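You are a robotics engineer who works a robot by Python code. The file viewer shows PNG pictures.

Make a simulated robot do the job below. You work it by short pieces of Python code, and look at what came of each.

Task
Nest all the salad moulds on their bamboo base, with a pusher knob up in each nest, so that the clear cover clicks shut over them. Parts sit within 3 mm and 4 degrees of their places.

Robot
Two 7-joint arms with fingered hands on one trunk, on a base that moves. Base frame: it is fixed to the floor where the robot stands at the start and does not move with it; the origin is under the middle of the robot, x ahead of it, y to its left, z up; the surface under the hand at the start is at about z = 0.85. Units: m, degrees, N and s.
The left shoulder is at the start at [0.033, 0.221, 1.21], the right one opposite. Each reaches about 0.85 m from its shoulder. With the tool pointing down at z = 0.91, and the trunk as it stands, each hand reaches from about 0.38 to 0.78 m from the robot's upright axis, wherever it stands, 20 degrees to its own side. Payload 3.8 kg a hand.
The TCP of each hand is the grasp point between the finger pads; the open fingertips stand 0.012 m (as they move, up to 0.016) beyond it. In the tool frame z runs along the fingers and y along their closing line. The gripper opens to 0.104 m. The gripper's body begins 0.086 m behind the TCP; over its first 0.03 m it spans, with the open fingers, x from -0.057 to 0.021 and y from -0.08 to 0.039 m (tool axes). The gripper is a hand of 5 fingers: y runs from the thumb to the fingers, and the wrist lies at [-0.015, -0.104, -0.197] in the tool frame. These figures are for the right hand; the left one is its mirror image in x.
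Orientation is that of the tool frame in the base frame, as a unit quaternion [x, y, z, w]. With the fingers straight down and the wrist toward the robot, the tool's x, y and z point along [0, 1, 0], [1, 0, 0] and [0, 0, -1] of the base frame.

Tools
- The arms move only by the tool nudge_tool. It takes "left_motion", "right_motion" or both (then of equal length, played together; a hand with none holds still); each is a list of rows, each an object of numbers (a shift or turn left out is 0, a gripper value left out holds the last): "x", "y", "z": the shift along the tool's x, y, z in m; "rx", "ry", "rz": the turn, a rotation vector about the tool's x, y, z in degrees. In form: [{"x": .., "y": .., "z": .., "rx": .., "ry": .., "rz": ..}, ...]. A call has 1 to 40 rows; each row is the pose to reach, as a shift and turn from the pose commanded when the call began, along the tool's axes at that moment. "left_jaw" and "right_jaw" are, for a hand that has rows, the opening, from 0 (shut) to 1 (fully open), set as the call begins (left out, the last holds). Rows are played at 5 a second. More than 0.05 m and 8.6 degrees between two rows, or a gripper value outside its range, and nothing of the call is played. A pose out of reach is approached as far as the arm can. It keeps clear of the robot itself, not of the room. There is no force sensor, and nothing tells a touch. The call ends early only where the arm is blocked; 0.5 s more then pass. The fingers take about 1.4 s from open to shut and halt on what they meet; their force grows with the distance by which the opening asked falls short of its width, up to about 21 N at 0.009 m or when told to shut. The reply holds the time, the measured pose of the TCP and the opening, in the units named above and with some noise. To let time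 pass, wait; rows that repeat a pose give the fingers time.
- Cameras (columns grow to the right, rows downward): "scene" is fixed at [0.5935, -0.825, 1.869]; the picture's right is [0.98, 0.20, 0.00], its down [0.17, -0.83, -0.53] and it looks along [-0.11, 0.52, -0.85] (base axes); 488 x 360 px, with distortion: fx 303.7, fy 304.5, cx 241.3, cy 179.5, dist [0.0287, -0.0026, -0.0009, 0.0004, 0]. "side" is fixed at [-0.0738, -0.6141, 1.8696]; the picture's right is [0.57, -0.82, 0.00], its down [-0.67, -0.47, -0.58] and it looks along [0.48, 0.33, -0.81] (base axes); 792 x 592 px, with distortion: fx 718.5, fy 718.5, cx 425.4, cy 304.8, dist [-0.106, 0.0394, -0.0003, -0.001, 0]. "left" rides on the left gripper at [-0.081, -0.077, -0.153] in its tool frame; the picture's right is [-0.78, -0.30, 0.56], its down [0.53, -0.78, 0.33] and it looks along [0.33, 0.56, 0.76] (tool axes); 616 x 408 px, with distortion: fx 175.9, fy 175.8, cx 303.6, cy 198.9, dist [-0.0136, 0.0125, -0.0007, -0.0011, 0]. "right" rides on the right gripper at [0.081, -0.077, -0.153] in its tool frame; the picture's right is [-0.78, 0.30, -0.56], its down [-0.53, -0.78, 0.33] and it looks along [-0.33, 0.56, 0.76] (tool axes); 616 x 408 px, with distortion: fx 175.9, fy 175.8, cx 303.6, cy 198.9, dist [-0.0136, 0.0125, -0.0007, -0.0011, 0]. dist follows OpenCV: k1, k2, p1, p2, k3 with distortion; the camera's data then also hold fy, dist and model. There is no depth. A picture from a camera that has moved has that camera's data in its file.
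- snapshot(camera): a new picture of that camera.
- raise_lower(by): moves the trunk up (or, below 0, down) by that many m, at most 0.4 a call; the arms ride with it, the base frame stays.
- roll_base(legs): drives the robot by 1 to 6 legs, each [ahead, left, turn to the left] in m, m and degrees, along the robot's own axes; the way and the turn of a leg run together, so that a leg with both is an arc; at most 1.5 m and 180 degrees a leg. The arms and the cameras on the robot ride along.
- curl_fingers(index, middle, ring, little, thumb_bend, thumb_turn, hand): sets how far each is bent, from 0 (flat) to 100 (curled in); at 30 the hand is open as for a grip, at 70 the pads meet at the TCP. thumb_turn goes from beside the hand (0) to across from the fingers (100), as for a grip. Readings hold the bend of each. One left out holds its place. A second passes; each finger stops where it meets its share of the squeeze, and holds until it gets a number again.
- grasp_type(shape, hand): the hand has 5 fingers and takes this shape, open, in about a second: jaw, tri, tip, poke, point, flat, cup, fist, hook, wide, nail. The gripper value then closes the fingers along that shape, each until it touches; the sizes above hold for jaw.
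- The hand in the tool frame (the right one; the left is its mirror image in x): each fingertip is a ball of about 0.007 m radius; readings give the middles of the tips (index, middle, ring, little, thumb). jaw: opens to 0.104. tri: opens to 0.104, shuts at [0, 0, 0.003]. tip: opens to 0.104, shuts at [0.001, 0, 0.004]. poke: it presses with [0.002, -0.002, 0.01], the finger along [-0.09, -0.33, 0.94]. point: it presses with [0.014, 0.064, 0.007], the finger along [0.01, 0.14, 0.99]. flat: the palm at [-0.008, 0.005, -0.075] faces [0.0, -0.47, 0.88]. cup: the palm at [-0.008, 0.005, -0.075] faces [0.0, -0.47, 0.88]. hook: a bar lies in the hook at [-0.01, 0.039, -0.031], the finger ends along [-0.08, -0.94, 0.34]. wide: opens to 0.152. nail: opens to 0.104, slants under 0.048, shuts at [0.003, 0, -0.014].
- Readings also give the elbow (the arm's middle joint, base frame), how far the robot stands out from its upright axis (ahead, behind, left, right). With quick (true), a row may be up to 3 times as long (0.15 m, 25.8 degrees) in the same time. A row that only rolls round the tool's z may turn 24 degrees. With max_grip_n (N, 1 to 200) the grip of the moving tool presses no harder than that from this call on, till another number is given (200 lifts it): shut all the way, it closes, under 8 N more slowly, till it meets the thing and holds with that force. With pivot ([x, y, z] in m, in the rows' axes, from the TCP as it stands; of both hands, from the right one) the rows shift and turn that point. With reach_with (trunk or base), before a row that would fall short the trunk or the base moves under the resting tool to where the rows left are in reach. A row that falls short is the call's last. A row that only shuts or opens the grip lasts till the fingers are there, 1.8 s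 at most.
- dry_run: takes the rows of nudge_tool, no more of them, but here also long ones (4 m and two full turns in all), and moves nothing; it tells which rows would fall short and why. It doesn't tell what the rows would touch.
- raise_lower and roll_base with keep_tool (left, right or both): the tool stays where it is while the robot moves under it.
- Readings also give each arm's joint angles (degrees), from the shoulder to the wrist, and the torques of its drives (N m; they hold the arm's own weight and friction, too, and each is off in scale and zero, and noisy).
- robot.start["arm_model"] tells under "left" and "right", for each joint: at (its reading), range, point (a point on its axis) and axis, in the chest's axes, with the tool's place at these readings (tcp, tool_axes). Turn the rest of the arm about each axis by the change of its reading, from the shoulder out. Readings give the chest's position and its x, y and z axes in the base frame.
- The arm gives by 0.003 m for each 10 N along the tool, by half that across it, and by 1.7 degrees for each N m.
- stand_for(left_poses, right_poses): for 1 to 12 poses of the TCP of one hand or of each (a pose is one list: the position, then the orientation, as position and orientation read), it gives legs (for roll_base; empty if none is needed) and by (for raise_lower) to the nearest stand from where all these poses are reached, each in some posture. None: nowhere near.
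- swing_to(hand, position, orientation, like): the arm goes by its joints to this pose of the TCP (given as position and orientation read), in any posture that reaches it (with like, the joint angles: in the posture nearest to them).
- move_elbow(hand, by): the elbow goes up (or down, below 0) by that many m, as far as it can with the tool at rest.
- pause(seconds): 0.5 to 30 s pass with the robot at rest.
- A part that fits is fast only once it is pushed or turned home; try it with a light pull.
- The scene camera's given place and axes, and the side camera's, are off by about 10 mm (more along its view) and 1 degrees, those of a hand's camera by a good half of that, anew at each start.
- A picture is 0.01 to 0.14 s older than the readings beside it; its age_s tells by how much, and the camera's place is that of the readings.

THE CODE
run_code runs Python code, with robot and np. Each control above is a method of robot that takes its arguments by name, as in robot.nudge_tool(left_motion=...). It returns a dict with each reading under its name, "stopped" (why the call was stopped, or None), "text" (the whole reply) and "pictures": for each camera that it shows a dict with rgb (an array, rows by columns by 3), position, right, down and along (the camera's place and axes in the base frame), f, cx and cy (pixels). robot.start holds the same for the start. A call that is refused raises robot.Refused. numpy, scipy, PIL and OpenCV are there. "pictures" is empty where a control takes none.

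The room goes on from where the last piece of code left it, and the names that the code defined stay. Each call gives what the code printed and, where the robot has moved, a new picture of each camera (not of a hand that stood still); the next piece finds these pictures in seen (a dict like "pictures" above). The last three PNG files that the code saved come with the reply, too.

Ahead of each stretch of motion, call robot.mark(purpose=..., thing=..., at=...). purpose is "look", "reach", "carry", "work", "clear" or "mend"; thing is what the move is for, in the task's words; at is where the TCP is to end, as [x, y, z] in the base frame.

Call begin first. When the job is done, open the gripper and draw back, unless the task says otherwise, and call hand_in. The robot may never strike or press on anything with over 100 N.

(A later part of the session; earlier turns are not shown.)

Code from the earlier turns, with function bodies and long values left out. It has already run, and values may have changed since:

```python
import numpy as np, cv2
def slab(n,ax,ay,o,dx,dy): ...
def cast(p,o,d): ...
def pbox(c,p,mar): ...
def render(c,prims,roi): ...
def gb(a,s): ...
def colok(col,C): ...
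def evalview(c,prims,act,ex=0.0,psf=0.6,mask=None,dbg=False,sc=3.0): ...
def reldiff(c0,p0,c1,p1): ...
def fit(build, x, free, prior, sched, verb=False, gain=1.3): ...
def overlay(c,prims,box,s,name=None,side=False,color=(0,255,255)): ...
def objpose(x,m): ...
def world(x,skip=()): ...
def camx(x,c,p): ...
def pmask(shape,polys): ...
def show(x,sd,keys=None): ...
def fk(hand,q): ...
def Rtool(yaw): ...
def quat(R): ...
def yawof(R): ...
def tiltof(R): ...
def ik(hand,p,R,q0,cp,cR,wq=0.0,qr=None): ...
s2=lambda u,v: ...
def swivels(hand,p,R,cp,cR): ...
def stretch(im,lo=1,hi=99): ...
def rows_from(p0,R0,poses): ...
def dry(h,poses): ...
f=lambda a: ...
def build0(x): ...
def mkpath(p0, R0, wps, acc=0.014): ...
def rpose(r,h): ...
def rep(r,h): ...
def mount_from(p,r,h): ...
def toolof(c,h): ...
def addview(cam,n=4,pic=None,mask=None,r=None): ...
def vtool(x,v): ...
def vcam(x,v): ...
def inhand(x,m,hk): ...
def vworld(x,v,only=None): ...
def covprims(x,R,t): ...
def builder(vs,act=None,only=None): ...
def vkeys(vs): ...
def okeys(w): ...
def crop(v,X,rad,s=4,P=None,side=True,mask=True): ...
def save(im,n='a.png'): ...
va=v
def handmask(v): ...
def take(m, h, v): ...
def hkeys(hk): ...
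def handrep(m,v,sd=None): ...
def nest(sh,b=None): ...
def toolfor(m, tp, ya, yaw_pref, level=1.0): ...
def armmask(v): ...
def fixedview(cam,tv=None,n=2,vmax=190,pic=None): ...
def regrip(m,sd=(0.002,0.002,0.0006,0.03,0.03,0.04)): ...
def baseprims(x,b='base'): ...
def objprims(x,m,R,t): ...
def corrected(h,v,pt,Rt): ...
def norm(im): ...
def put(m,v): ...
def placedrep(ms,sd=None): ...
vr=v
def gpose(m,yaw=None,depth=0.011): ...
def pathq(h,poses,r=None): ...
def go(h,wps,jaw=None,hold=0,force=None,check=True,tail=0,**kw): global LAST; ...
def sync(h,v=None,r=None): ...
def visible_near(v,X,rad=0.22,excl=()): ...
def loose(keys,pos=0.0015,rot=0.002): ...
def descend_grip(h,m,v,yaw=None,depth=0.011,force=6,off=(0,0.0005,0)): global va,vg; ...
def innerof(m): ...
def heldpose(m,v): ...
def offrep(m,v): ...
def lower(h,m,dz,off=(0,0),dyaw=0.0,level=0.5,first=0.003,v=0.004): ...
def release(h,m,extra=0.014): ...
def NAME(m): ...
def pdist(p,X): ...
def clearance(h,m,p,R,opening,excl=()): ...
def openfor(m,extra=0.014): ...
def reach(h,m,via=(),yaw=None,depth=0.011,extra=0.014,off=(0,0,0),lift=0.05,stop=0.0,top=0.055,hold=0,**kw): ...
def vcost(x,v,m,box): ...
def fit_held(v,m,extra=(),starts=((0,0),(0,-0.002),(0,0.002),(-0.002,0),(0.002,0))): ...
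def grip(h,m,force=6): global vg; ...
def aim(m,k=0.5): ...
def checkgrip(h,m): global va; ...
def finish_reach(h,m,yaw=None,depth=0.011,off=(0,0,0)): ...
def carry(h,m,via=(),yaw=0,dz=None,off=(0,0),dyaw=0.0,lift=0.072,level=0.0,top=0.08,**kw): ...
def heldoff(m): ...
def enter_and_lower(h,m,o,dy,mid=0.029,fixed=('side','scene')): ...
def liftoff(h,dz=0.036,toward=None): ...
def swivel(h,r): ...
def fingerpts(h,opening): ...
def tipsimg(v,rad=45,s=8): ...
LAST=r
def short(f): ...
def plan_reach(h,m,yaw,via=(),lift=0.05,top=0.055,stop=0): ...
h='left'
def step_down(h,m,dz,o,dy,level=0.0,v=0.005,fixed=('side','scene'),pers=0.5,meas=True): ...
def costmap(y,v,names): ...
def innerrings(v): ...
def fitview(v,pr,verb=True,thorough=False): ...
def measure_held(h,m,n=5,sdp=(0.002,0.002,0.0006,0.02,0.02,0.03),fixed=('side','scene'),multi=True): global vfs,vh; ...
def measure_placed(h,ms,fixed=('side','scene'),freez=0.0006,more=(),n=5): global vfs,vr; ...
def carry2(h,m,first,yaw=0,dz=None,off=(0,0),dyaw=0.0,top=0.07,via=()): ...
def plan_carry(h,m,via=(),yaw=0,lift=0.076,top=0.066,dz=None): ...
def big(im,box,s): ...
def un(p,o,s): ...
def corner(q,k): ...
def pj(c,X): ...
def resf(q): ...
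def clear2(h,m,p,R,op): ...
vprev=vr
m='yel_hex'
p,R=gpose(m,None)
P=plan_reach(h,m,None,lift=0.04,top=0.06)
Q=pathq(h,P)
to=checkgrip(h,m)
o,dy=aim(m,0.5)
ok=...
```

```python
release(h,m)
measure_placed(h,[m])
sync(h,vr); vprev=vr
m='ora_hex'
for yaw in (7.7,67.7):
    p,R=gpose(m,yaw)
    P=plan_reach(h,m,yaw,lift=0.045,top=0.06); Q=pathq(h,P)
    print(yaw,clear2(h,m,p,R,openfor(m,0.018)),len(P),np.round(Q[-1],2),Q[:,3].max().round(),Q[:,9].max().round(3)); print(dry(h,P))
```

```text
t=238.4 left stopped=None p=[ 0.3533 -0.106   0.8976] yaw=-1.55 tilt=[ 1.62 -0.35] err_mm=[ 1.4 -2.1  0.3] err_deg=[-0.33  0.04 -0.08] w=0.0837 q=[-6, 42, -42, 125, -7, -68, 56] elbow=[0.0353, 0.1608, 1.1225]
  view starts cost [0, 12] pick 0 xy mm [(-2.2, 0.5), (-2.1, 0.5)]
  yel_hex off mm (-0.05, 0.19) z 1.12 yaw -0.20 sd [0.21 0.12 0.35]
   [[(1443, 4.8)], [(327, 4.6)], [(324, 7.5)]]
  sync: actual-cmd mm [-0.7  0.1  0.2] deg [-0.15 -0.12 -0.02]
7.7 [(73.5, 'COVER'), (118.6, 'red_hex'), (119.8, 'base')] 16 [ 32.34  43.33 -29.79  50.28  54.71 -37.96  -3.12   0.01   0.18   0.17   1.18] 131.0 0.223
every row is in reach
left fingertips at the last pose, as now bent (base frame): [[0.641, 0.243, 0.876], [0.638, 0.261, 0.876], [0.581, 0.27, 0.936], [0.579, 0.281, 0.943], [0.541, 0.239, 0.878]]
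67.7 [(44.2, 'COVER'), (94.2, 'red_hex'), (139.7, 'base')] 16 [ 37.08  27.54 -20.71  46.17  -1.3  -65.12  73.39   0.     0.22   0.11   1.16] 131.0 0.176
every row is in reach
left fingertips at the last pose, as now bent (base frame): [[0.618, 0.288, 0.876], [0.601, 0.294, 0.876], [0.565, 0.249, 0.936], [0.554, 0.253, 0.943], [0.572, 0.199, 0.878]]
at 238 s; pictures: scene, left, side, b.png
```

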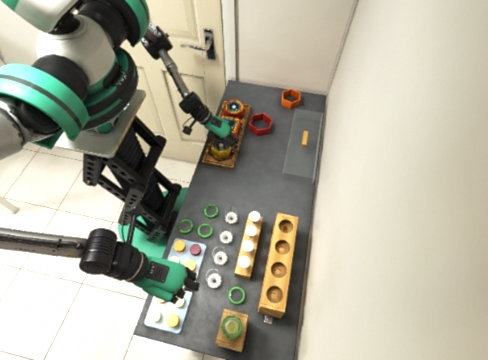

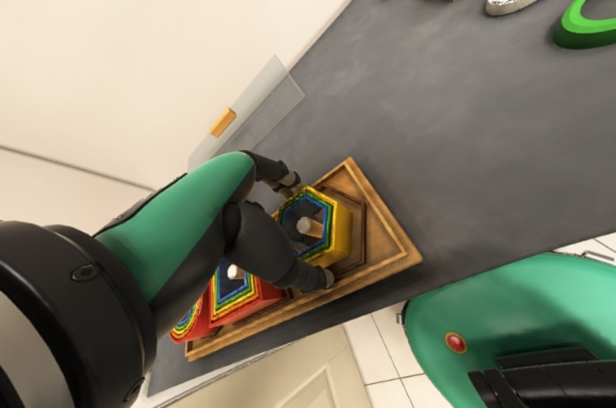

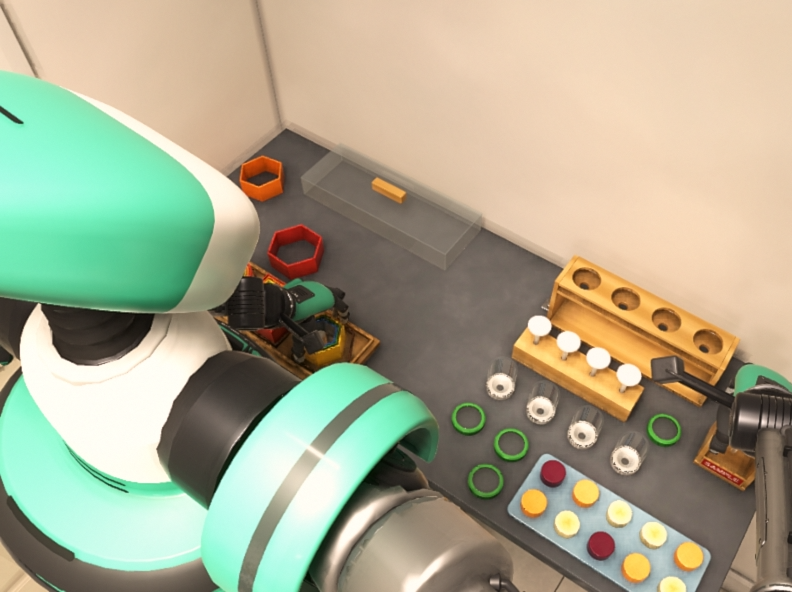

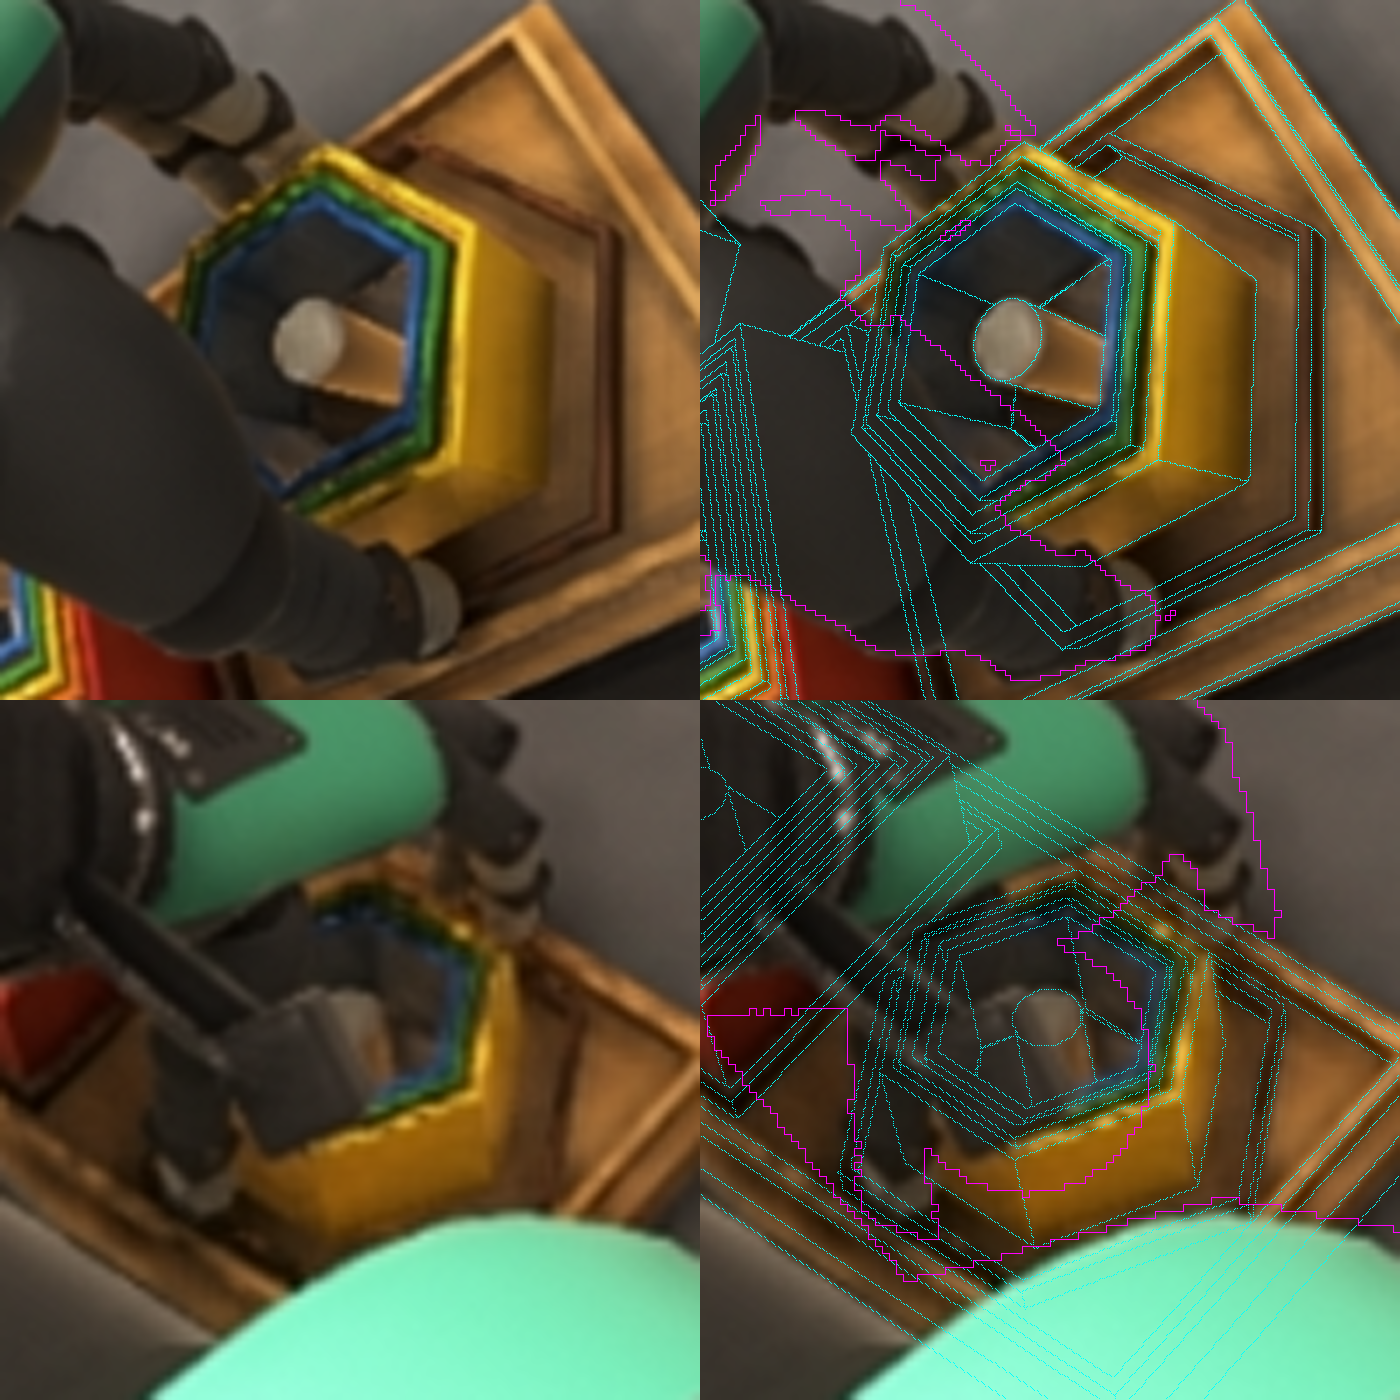

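```python
r=reach(h,m,[],yaw=None,extra=0.018,off=(0.001,-0.003,0),lift=0.045,top=0.06)
print(swivel(h,LAST))
to=checkgrip(h,m)
vcov6=va
if abs(to[0])<0.004 and abs(to[1]-0.002)<0.0045:
    grip(h,m,6)
measure_placed(None,['yel_hex'],more=[vprev])
```

```text
clearance [(76.1, 'cover'), (117.6, 'base'), (118.2, 'red_hex')]
t=242.1 left stopped=None p=[0.5875 0.2468 0.8785] yaw=7.87 tilt=[-0.02  0.32] err_mm=[ 0.4  0.6 -3.2] err_deg=[-0.02  0.32  0.15] w=0.0957 q=[32, 43, -29, 50, 54, -38, -3] elbow=[0.1802, 0.1707, 1.1821]
(60.4, 0.105)
  sync: actual-cmd mm [-0.1  0.6 -1.8] deg [-0.03  0.28  0.21]
  view shift [-0.11  0.78 -0.    0.03 -0.03 -0.01] obj shift [-0.4   0.03  0.16] (2107, 3.3)
  in tool mm [-1.5  2.8 28.9]
t=243.6 left stopped=None p=[0.5876 0.2468 0.8802] yaw=7.87 tilt=[-0.02  0.32] err_mm=[ 0.6  0.5 -0.9] err_deg=[0.03 0.28 0.13] w=0.0768 q=[32, 43, -29, 51, 54, -38, -3] elbow=[0.1802, 0.1707, 1.1821]
   [[-0.0092, 0.0455, 0.0052], [0.0086, 0.0461, 0.0036], [0.0252, -0.0064, -0.0595], [0.0357, -0.0077, -0.0666], [-0.0001, -0.0439, 0.0029]]
  starts: cost [1, 4, 0, 2, 9, 135, 33, 37, 968] pick 2 spread mm [0.  0.1]
ora_hex in hand mm [-1.64  3.13 29.19] rot [ 0.28 -0.08  0.23] | world [0.5902 0.2457 0.8507] yaw 7.65 lean(x,y) [0.18 0.1 ] 
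  yel_hex off mm (-0.14, 0.17) z 1.29 yaw -0.27 sd [0.17 0.1  0.31]
   [[(1120, 4.9)], [(558, 4.2)], [(1417, 4.8)]]
at 244 s; pictures: scene, left, side, a.png, b.png
```

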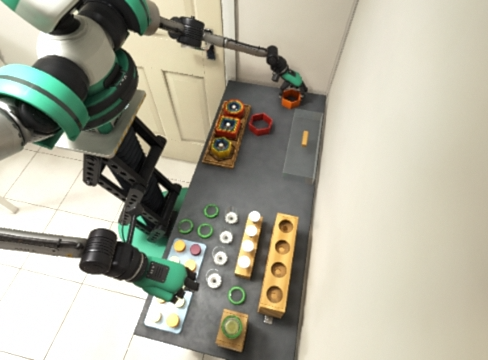

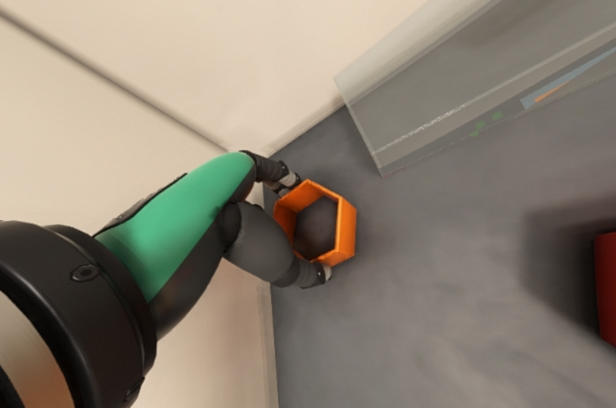

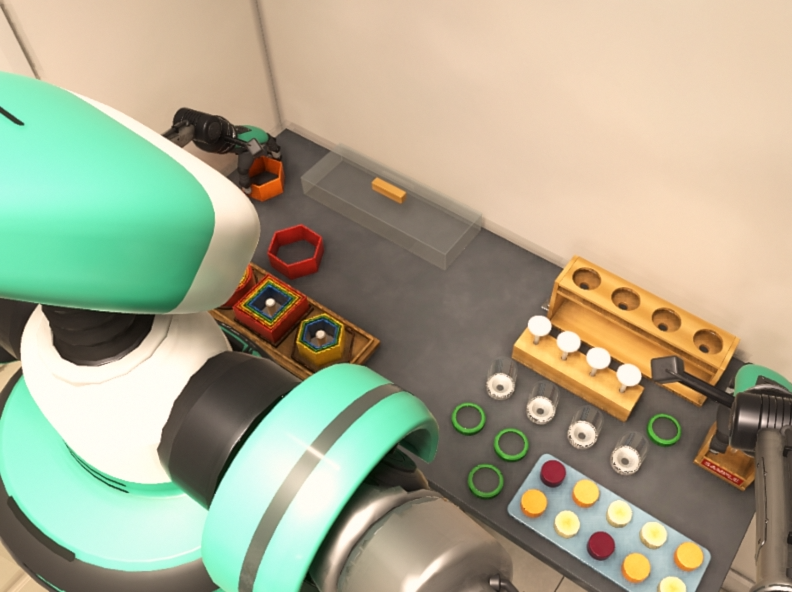

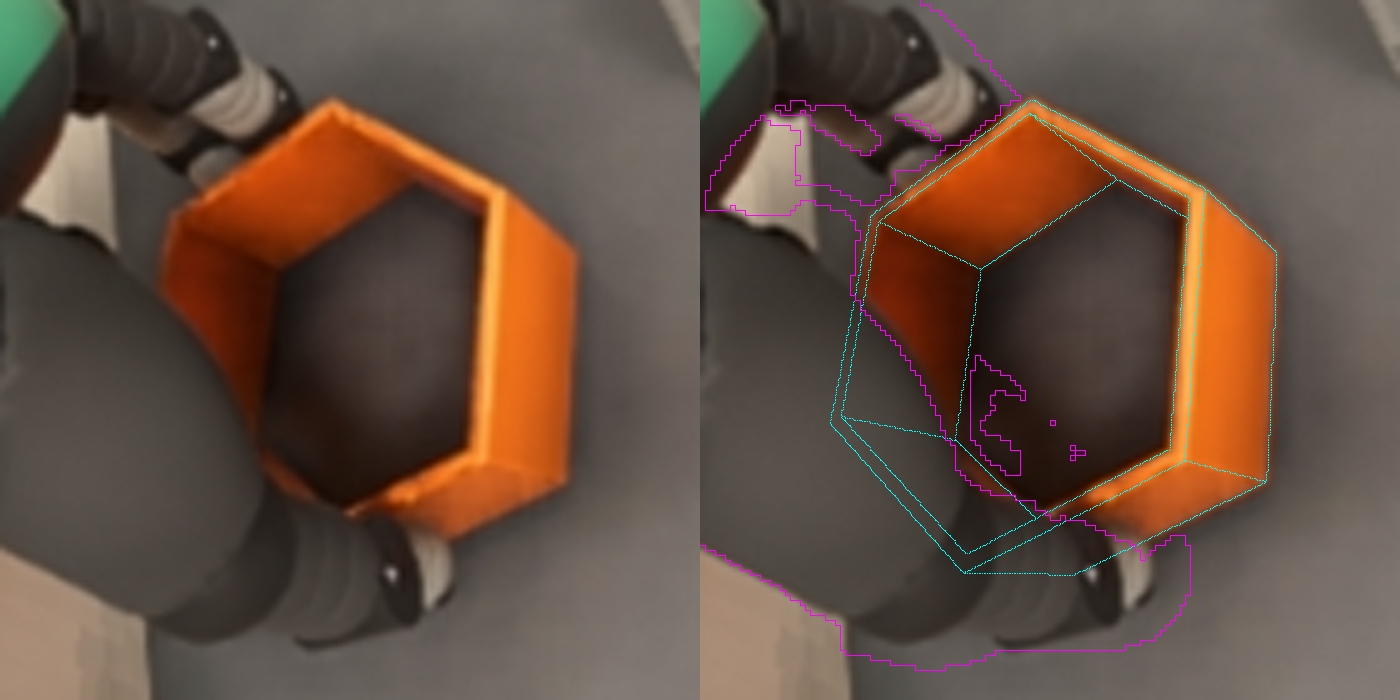

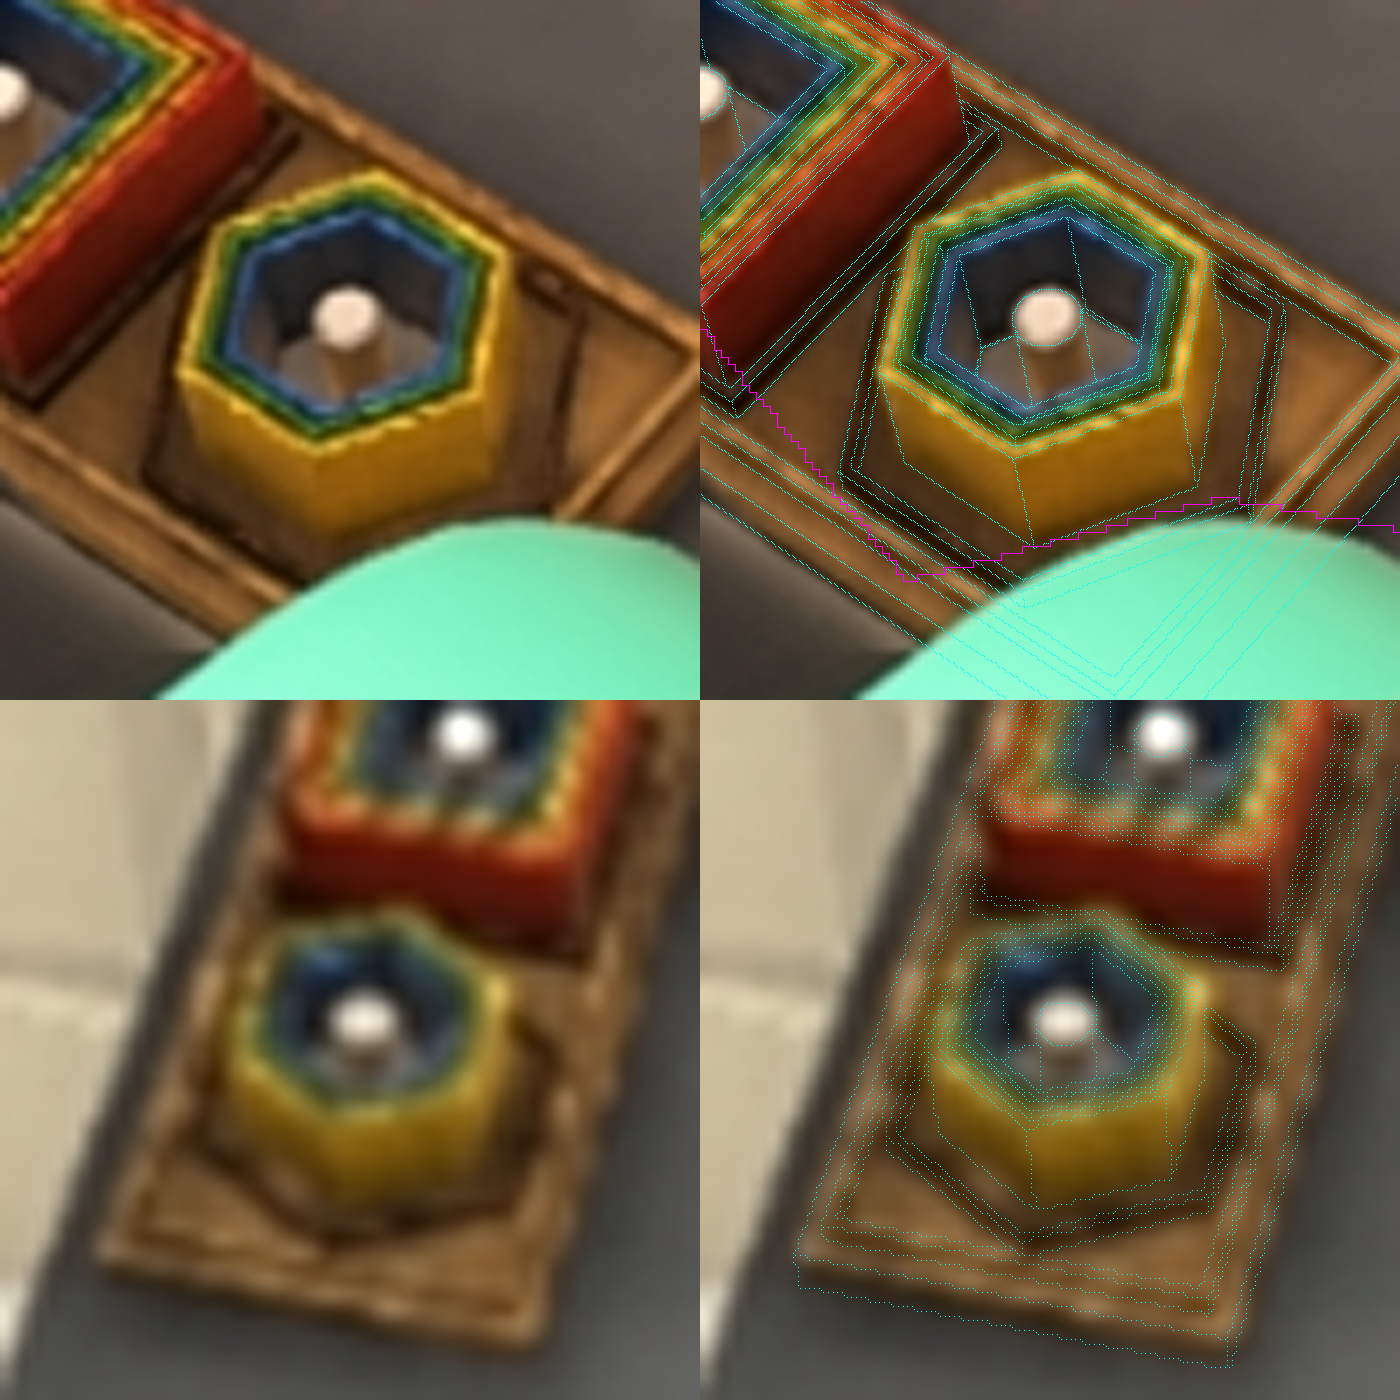

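```python
o,dy=aim(m,0.5); print(o,dy)
r=carry(h,m,[],yaw=0,off=(o[0]+0.0012,o[1]-0.0003),dyaw=dy-0.1,lift=0.075,top=0.072)
print(swivel(h,LAST))
measure_held(h,m)
```

```text
(np.float64(-6.865143619588787e-05), np.float64(8.287686166472824e-05)) -0.1339953517836944
  to [ 0.3504 -0.1039  0.9412] -0.76
t=247.4 left stopped=None p=[ 0.3498 -0.1043  0.9432] yaw=-0.97 tilt=[0.17 0.48] err_mm=[-0.6 -0.4  2. ] err_deg=[ 0.17  0.49 -0.22] w=0.0751 q=[-2, 46, -42, 132, 0, -74, 58] elbow=[0.0535, 0.1782, 1.1381]
(44.9, 0.269)
  view starts cost [83, 0] pick 1 xy mm [(-1.2, 0.7), (-1.3, 0.7)]
  starts: cost [3, 0, 11, 14, 4, 35, 22, 42, 18] pick 1 spread mm [0.1 0.2]
ora_hex in hand mm [-2.    2.8  29.02] rot [ 0.19 -1.17 -0.02] | world [ 0.3513 -0.1053  0.9132] yaw -0.81 lean(x,y) [0.16 1.01] sd [0.19 0.26 0.31 0.23 0.22 0.22]
  bottom off nest mm [-0.99  0.07 45.92] yaw 0.00 lean [0.16 1.01]
  sync: actual-cmd mm [-1.5  0.6  0.9] deg [ 0.14  0.26 -0.  ]
at 247 s; pictures: scene, left, side, a.png
```

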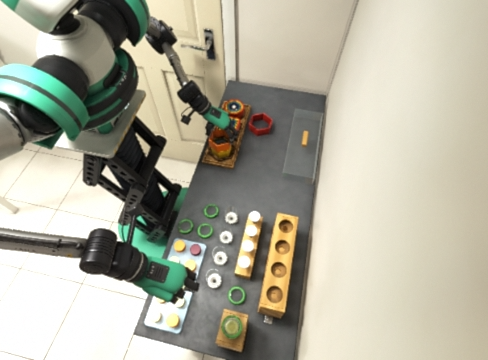

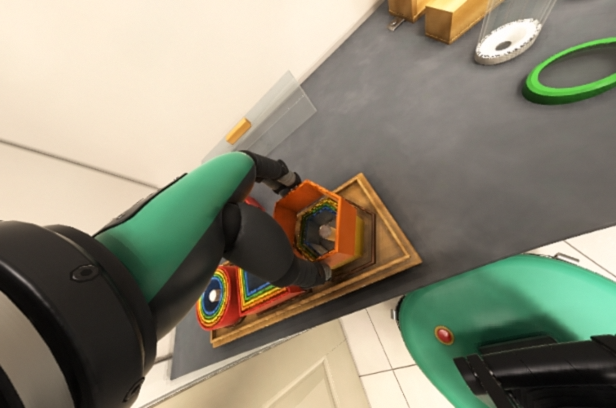

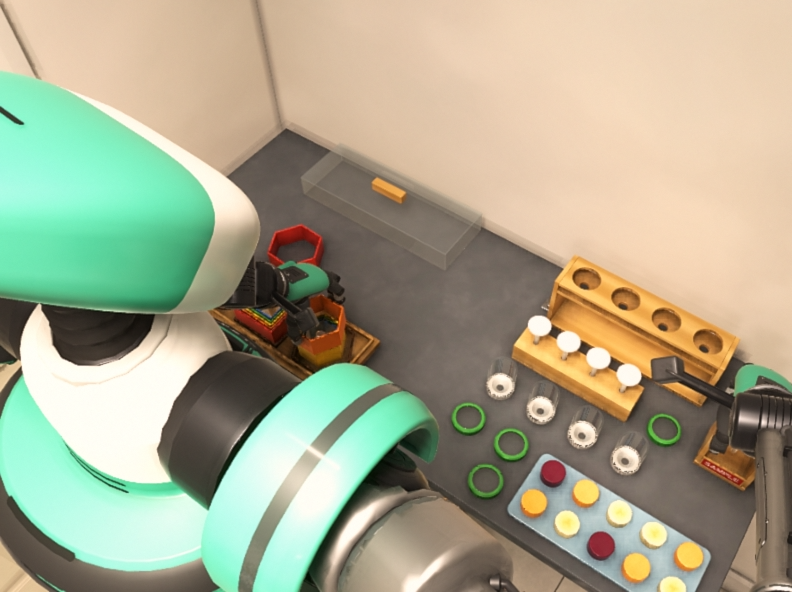

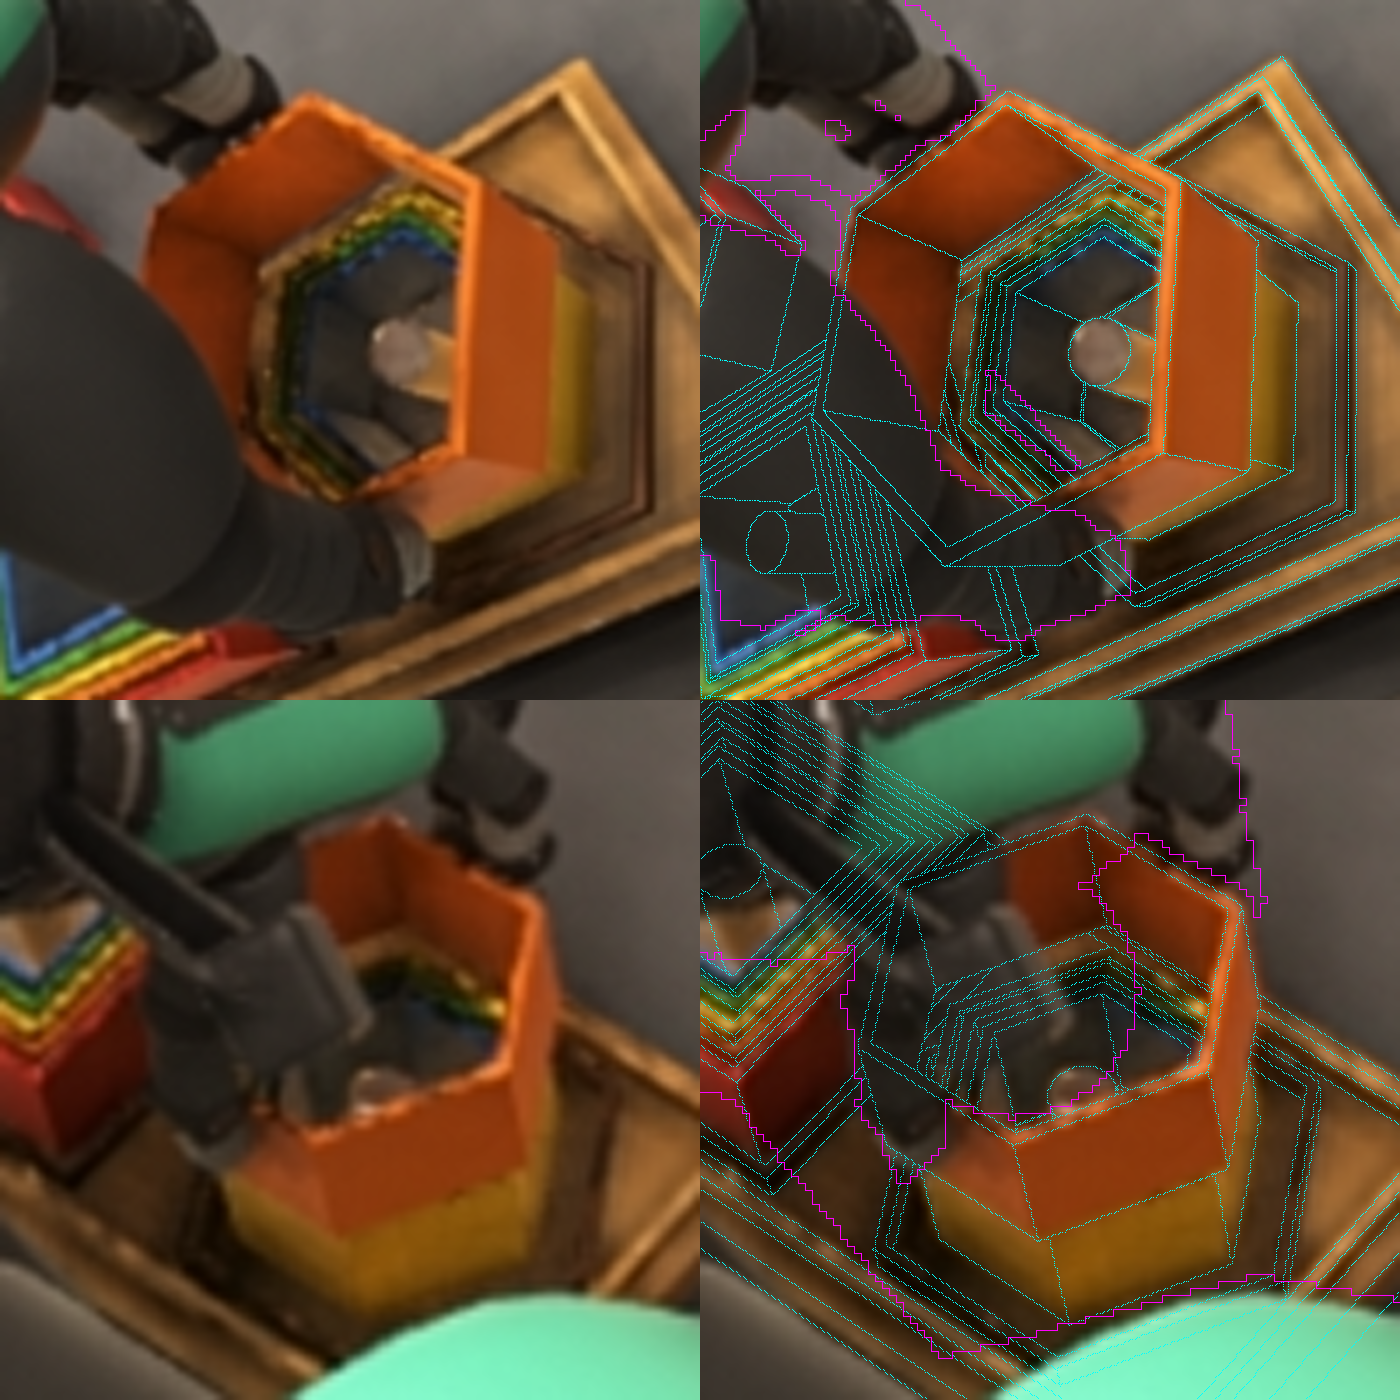

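```python
ok=step_down(h,m,0.027,(o[0]-0.0002,o[1]+0.0002),dy,level=0.0,pers=0.6)
if ok: ok=step_down(h,m,0.0,(0,0.0),0,v=0.004,pers=0.6)
```

```text
residual [-1.55  0.58  0.88] usual [-0.58  0.64  0.16]
  move mm [  0.34   0.2  -18.92] deg [ 0.   -0.   -0.13]
t=248.9 left stopped=None p=[ 0.3507 -0.1032  0.9224] yaw=-0.81 tilt=[0.25 0.4 ] err_mm=[ 0.1  0.5 -0. ] err_deg=[0.26 0.38 0.09] w=0.0751 q=[-3, 45, -43, 129, -2, -71, 59] elbow=[0.0485, 0.1755, 1.1358]
  view starts cost [33, 0] pick 1 xy mm [(-1.6, -0.1), (-1.7, -0.1)]
ora_hex in hand mm [-2.39  2.53 28.77] rot [ 0.18 -1.62 -0.1 ] | world [ 0.3523 -0.1051  0.8938] yaw -0.68 lean(x,y) [0.18 1.46] sd [0.17 0.3  0.37 0.27 0.22 0.19]
  bottom off nest mm [-0.06  0.33 26.56] yaw 0.13 lean [0.18 1.46]
  sync: actual-cmd mm [-0.6  1.   0.2] deg [0.15 0.26 0.18]
free [-0.06  0.33 26.56]
  residual [-0.64  1.01  0.16] usual [-0.58  0.64  0.14]
  move mm [  0.04  -0.18 -26.56] deg [-0.    0.   -0.13]
t=250.3 left stopped=None p=[ 0.3511 -0.1047  0.897 ] yaw=-0.81 tilt=[0.25 0.4 ] err_mm=[ 0.5 -0.8  1.1] err_deg=[0.26 0.35 0.22] w=0.0751 q=[-4, 44, -44, 125, -5, -68, 60] elbow=[0.0442, 0.171, 1.1289]
  view starts cost [0, 55] pick 0 xy mm [(-2.2, -0.2), (-2.1, -0.2)]
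ora_hex in hand mm [-1.93  2.89 29.46] rot [ 0.19 -0.76  0.02] | world [ 0.3531 -0.1055  0.8665] yaw -0.82 lean(x,y) [0.09 0.52] sd [0.25 0.34 0.39 0.32 0.31 0.24]
  bottom off nest mm [ 0.76 -0.15 -0.74] yaw -0.01 lean [0.09 0.52]
  sync: actual-cmd mm [-0.1  0.1  0.2] deg [0.22 0.15 0.24]
free [ 0.76 -0.15 -0.74]
at 250 s; pictures: scene, left, side, a.png
```

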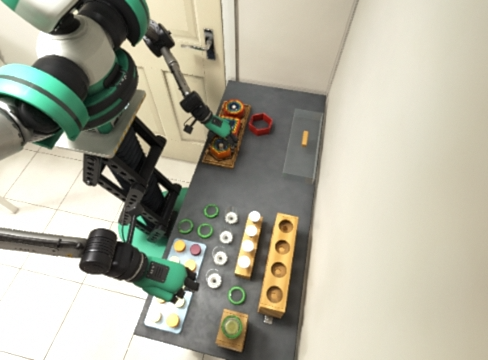

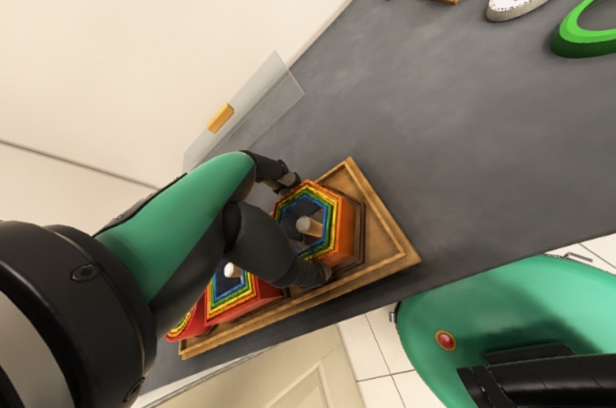

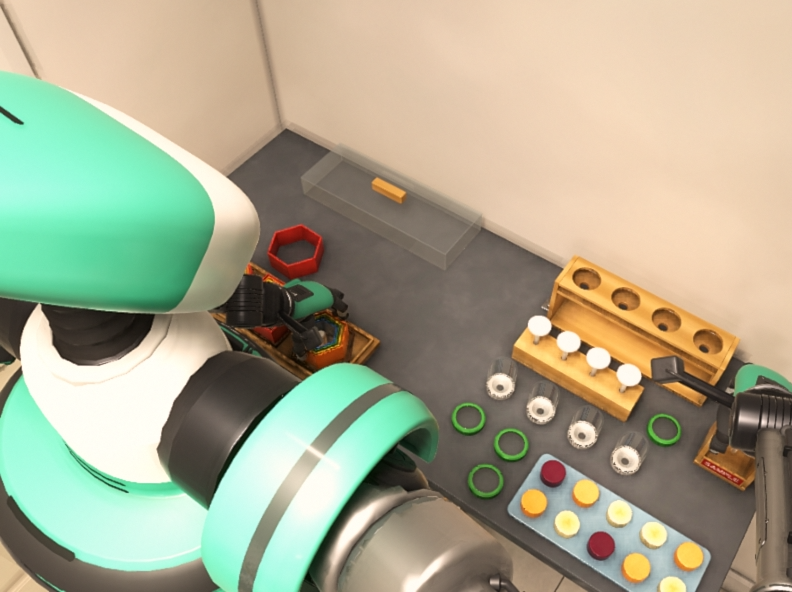

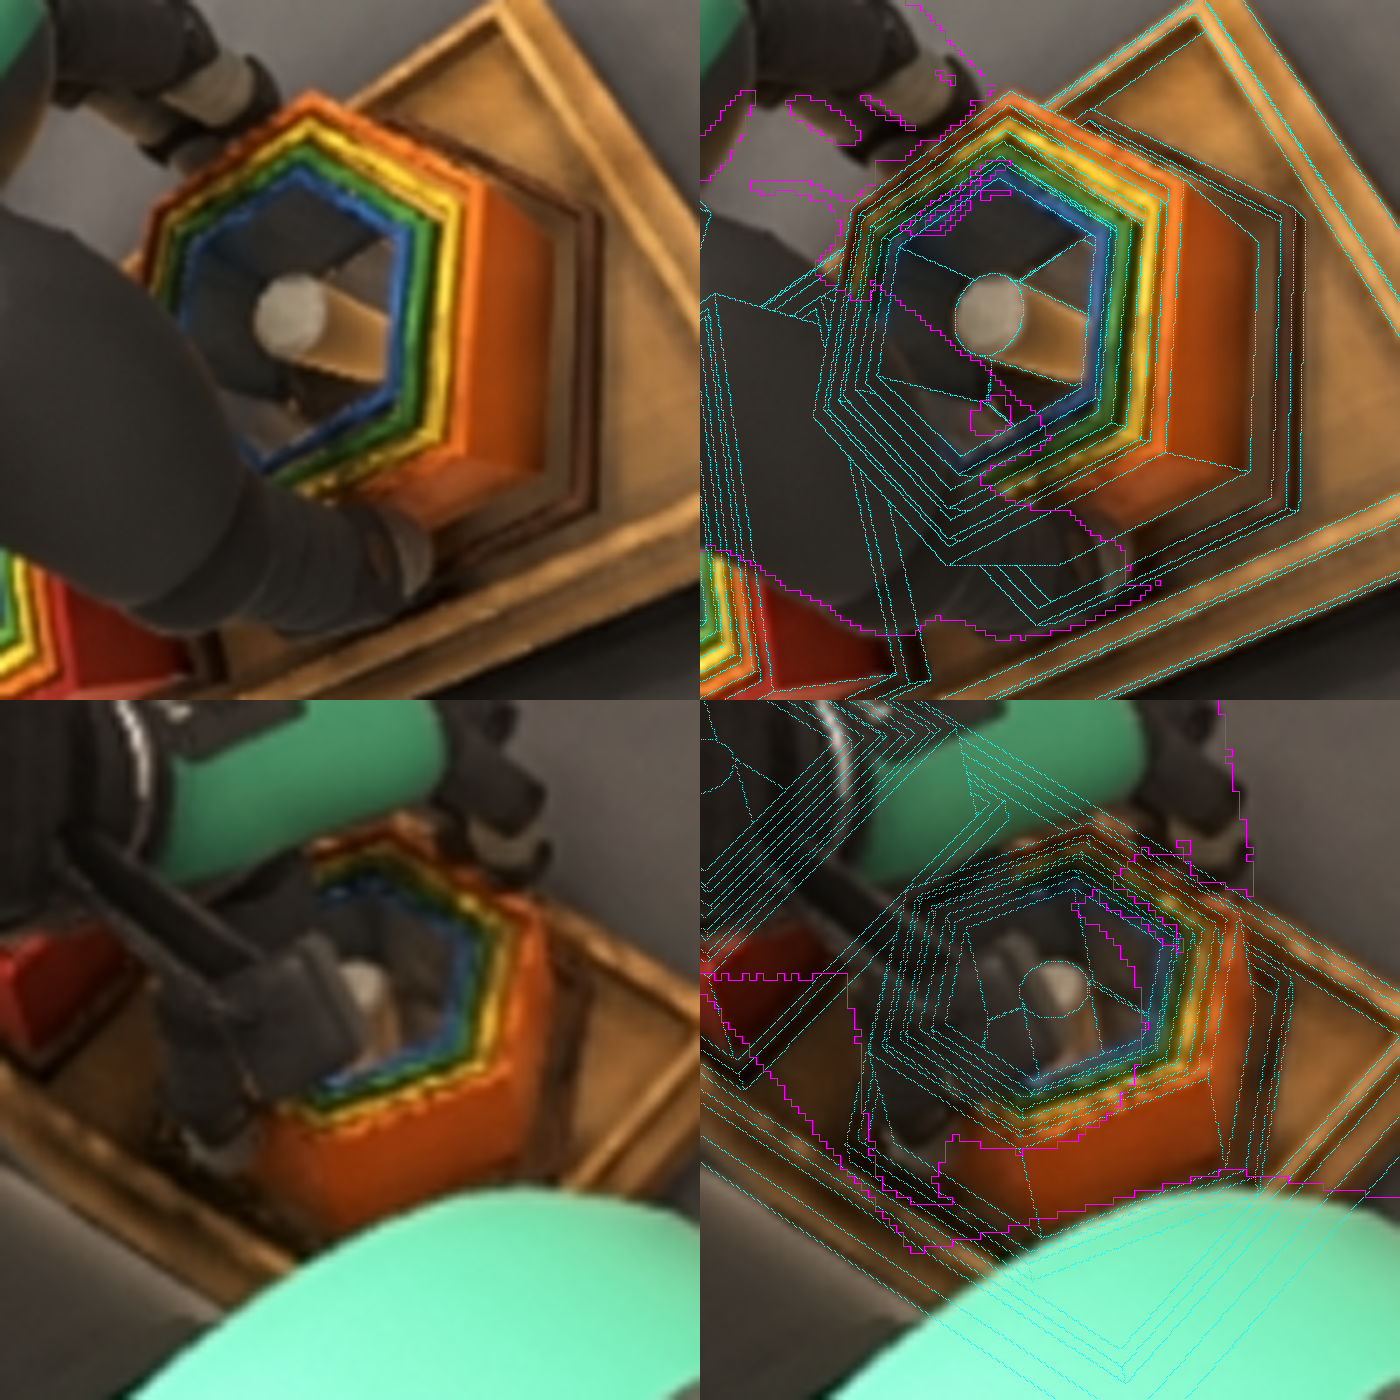

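```python
release(h,m)
measure_placed(h,[m])
sync(h,vr); vprev=vr
m='red_hex'
for yaw in (-63.9,-3.9,56.1):
    p,R=gpose(m,yaw)
    P=plan_reach(h,m,yaw,lift=0.045,top=0.06); Q=pathq(h,P)
    print(yaw,clear2(h,m,p,R,0.104),len(P),np.round(Q[-1],2),Q[:,3].max().round(),Q[:,9].max().round(3))
```

```text
t=251.8 left stopped=None p=[ 0.351  -0.1046  0.8965] yaw=-0.81 tilt=[0.25 0.4 ] err_mm=[ 0.6 -0.8  0.6] err_deg=[0.26 0.34 0.17] w=0.0927 q=[-4, 44, -44, 125, -5, -68, 60] elbow=[0.0442, 0.171, 1.1289]
  view starts cost [0, 10] pick 0 xy mm [(-2.1, -0.3), (-2.0, -0.3)]
  ora_hex off mm (0.37, 0.12) z 1.00 yaw -0.04 sd [0.19 0.1  0.32]
   [[(1755, 5.0)], [(631, 6.7)], [(411, 7.0)]]
  sync: actual-cmd mm [ 0.1 -0.  -0.2] deg [0.21 0.12 0.18]
-63.9 [(87.0, 'COVER'), (31.8, 'base'), (35.5, 'lip'), (44.6, 'rib_cir')] 15 [ 28.01  54.05 -46.78  75.06  98.33 -51.94 -69.83   0.     0.15   0.2    1.2 ] 131.0 0.244
-3.9 [(58.3, 'COVER'), (4.9, 'lip'), (6.2, 'base'), (16.0, 'red_sq')] 11 [  8.36  54.45 -34.45  98.32  29.78 -42.61  34.33   0.     0.09   0.21   1.18] 130.0 0.227
56.1 [(82.2, 'COVER'), (26.6, 'base'), (30.0, 'lip'), (37.1, 'red_sq')] 14 [  9.68  29.74 -27.01  94.8   -5.98 -84.89  83.48   0.     0.11   0.11   1.11] 131.0 0.175
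at 252 s; pictures: scene, left, side, b.png
```

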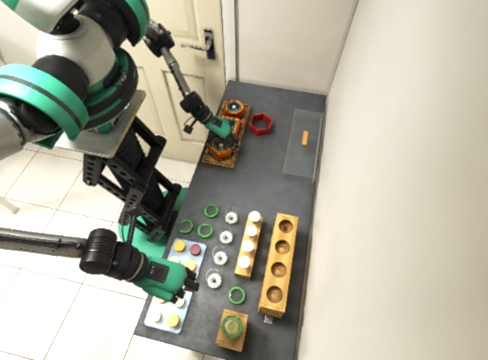

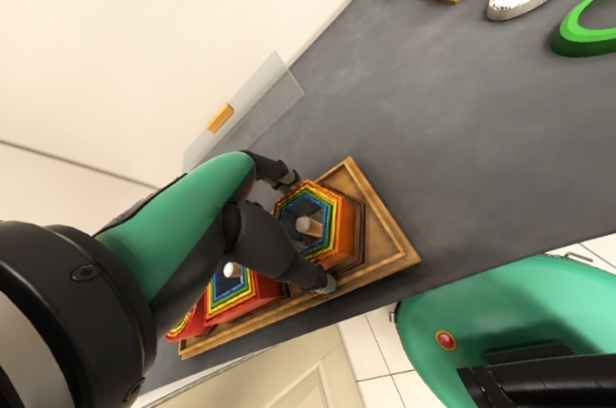

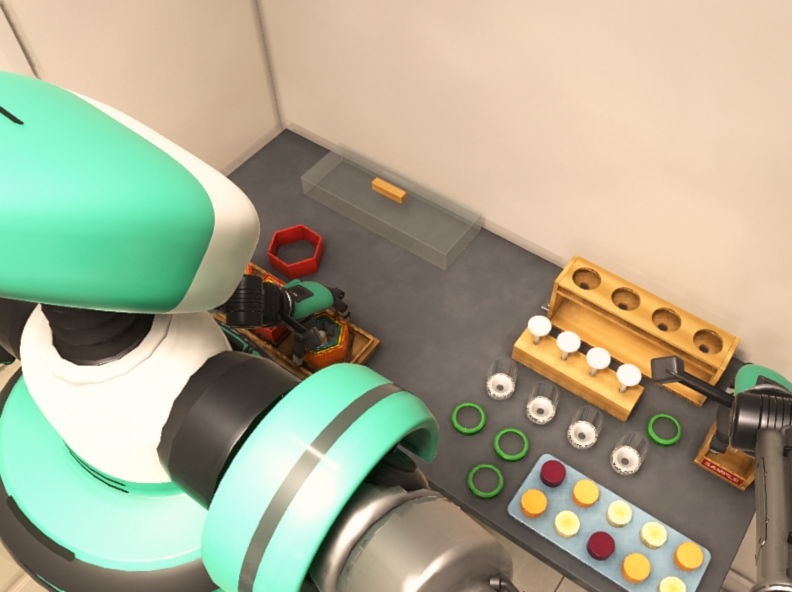

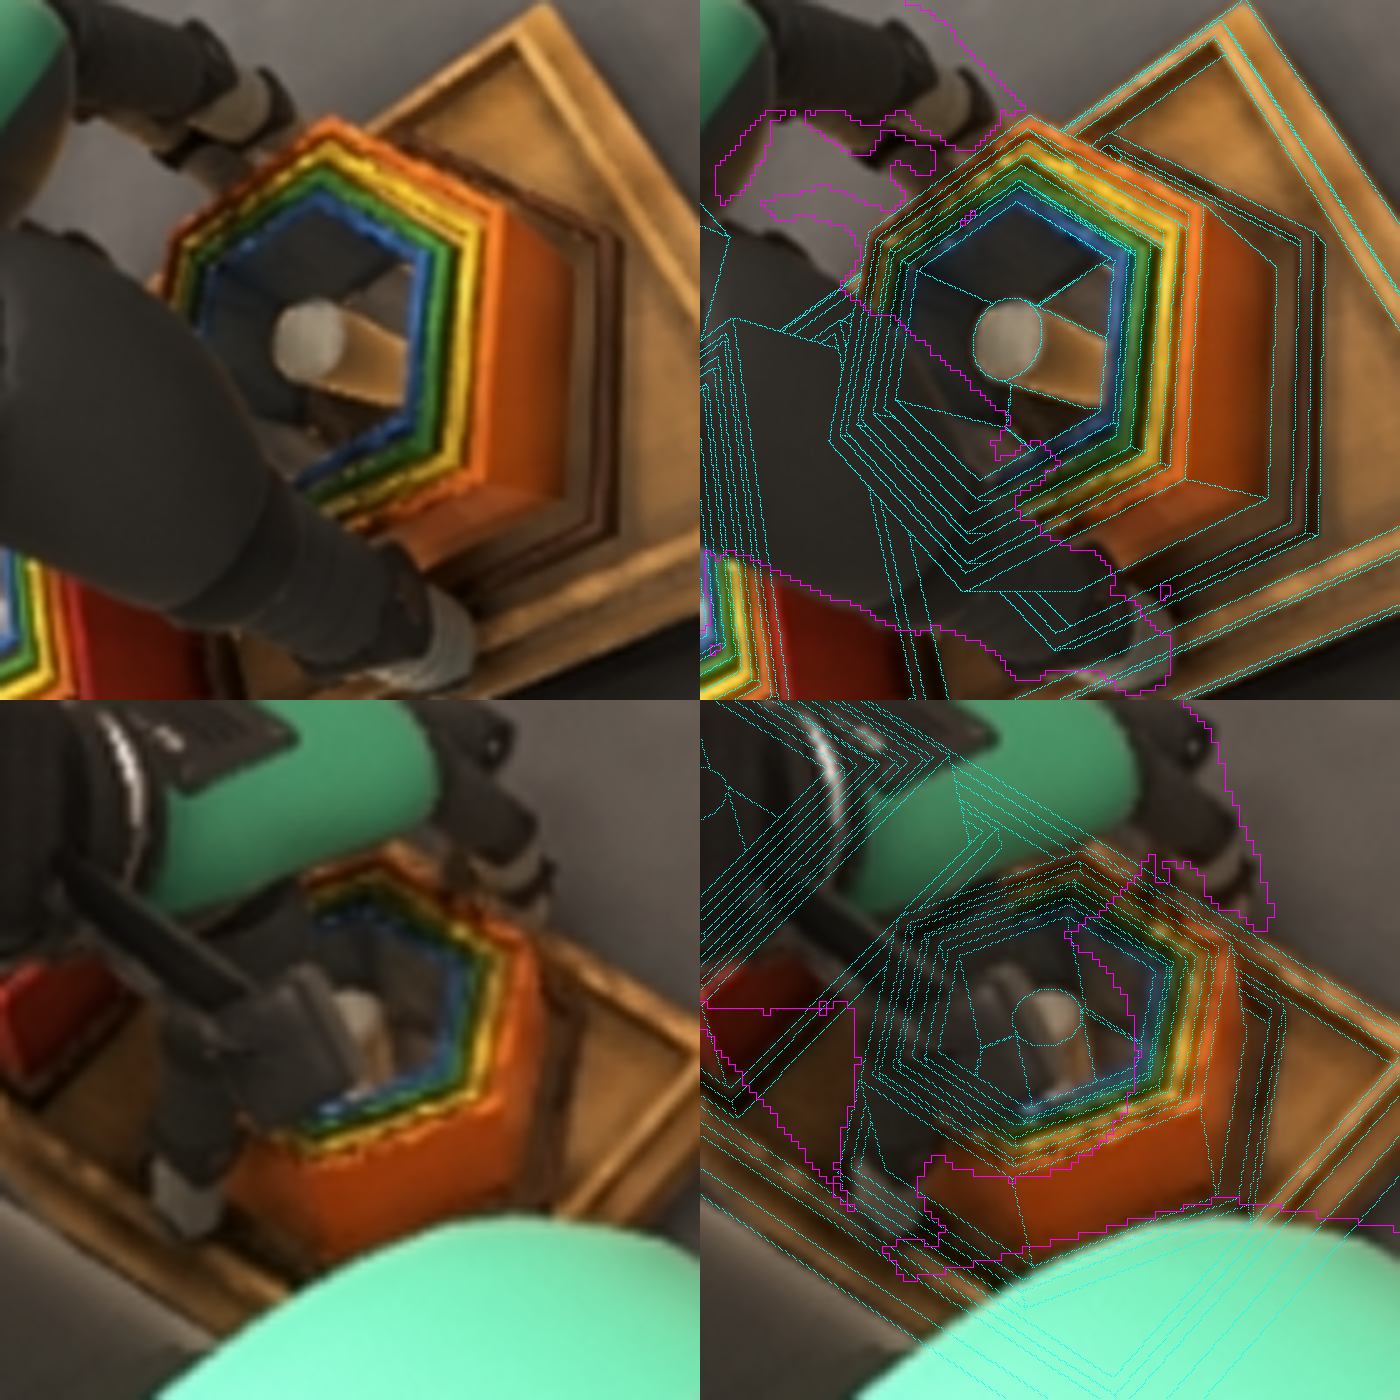

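```python
r=reach(h,m,[],yaw=56.1,extra=0.016,off=(0.002,-0.0015,0),lift=0.045,top=0.06)
print(swivel(h,LAST))
to=checkgrip(h,m)
vcov7=va
if abs(to[0])<0.004 and abs(to[1]-0.002)<0.0045:
    grip(h,m,6)
measure_placed(None,['ora_hex'],more=[vprev])
```

```text
clearance [(24.3, 'base'), (27.7, 'lip'), (34.6, 'red_sq')]
t=255.0 left stopped=None p=[0.4818 0.062  0.8825] yaw=56.03 tilt=[-0.08  0.14] err_mm=[ 2.  -1.9  0.8] err_deg=[-0.08  0.14 -0.07] w=0.0965 q=[10, 30, -27, 95, -6, -85, 83] elbow=[0.111, 0.1137, 1.1038]
(39.7, 0.208)
  sync: actual-cmd mm [ 2.  -1.   0.7] deg [-0.21  0.02  0.26]
  view shift [ 0.13 -0.83  0.39 -0.08 -0.08  0.16] obj shift [ 0.24  0.61 -0.29] (2158, 3.2)
  in tool mm [ 0.7  1.9 32. ]
t=258.3 left stopped=None p=[0.4817 0.0619 0.8824] yaw=56.03 tilt=[-0.08  0.14] err_mm=[ 1.6 -1.9  0.7] err_deg=[-0.06  0.14 -0.05] w=0.085 q=[10, 30, -27, 95, -6, -85, 83] elbow=[0.111, 0.1137, 1.1038]
   [[-0.0083, 0.0502, 0.0046], [0.0091, 0.0491, 0.0038], [0.0256, -0.0062, -0.0561], [0.0361, -0.008, -0.0617], [0.0, -0.0512, 0.0032]]
  starts: cost [9, 3, 3, 4, 0, 34, 32, 15, 845] pick 4 spread mm [0.2 0.2]
red_hex in hand mm [ 0.7   1.78 31.34] rot [ 0.37 -0.31 -0.34] | world [0.4827 0.0645 0.8509] yaw -3.84 lean(x,y) [-0.08  0.5 ] 
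  ora_hex off mm (0.21, 0.11) z 1.27 yaw 0.01 sd [0.16 0.1  0.29]
   [[(1495, 4.2)], [(591, 4.3)], [(1746, 4.9)]]
at 258 s; pictures: scene, left, side, a.png, b.png
```

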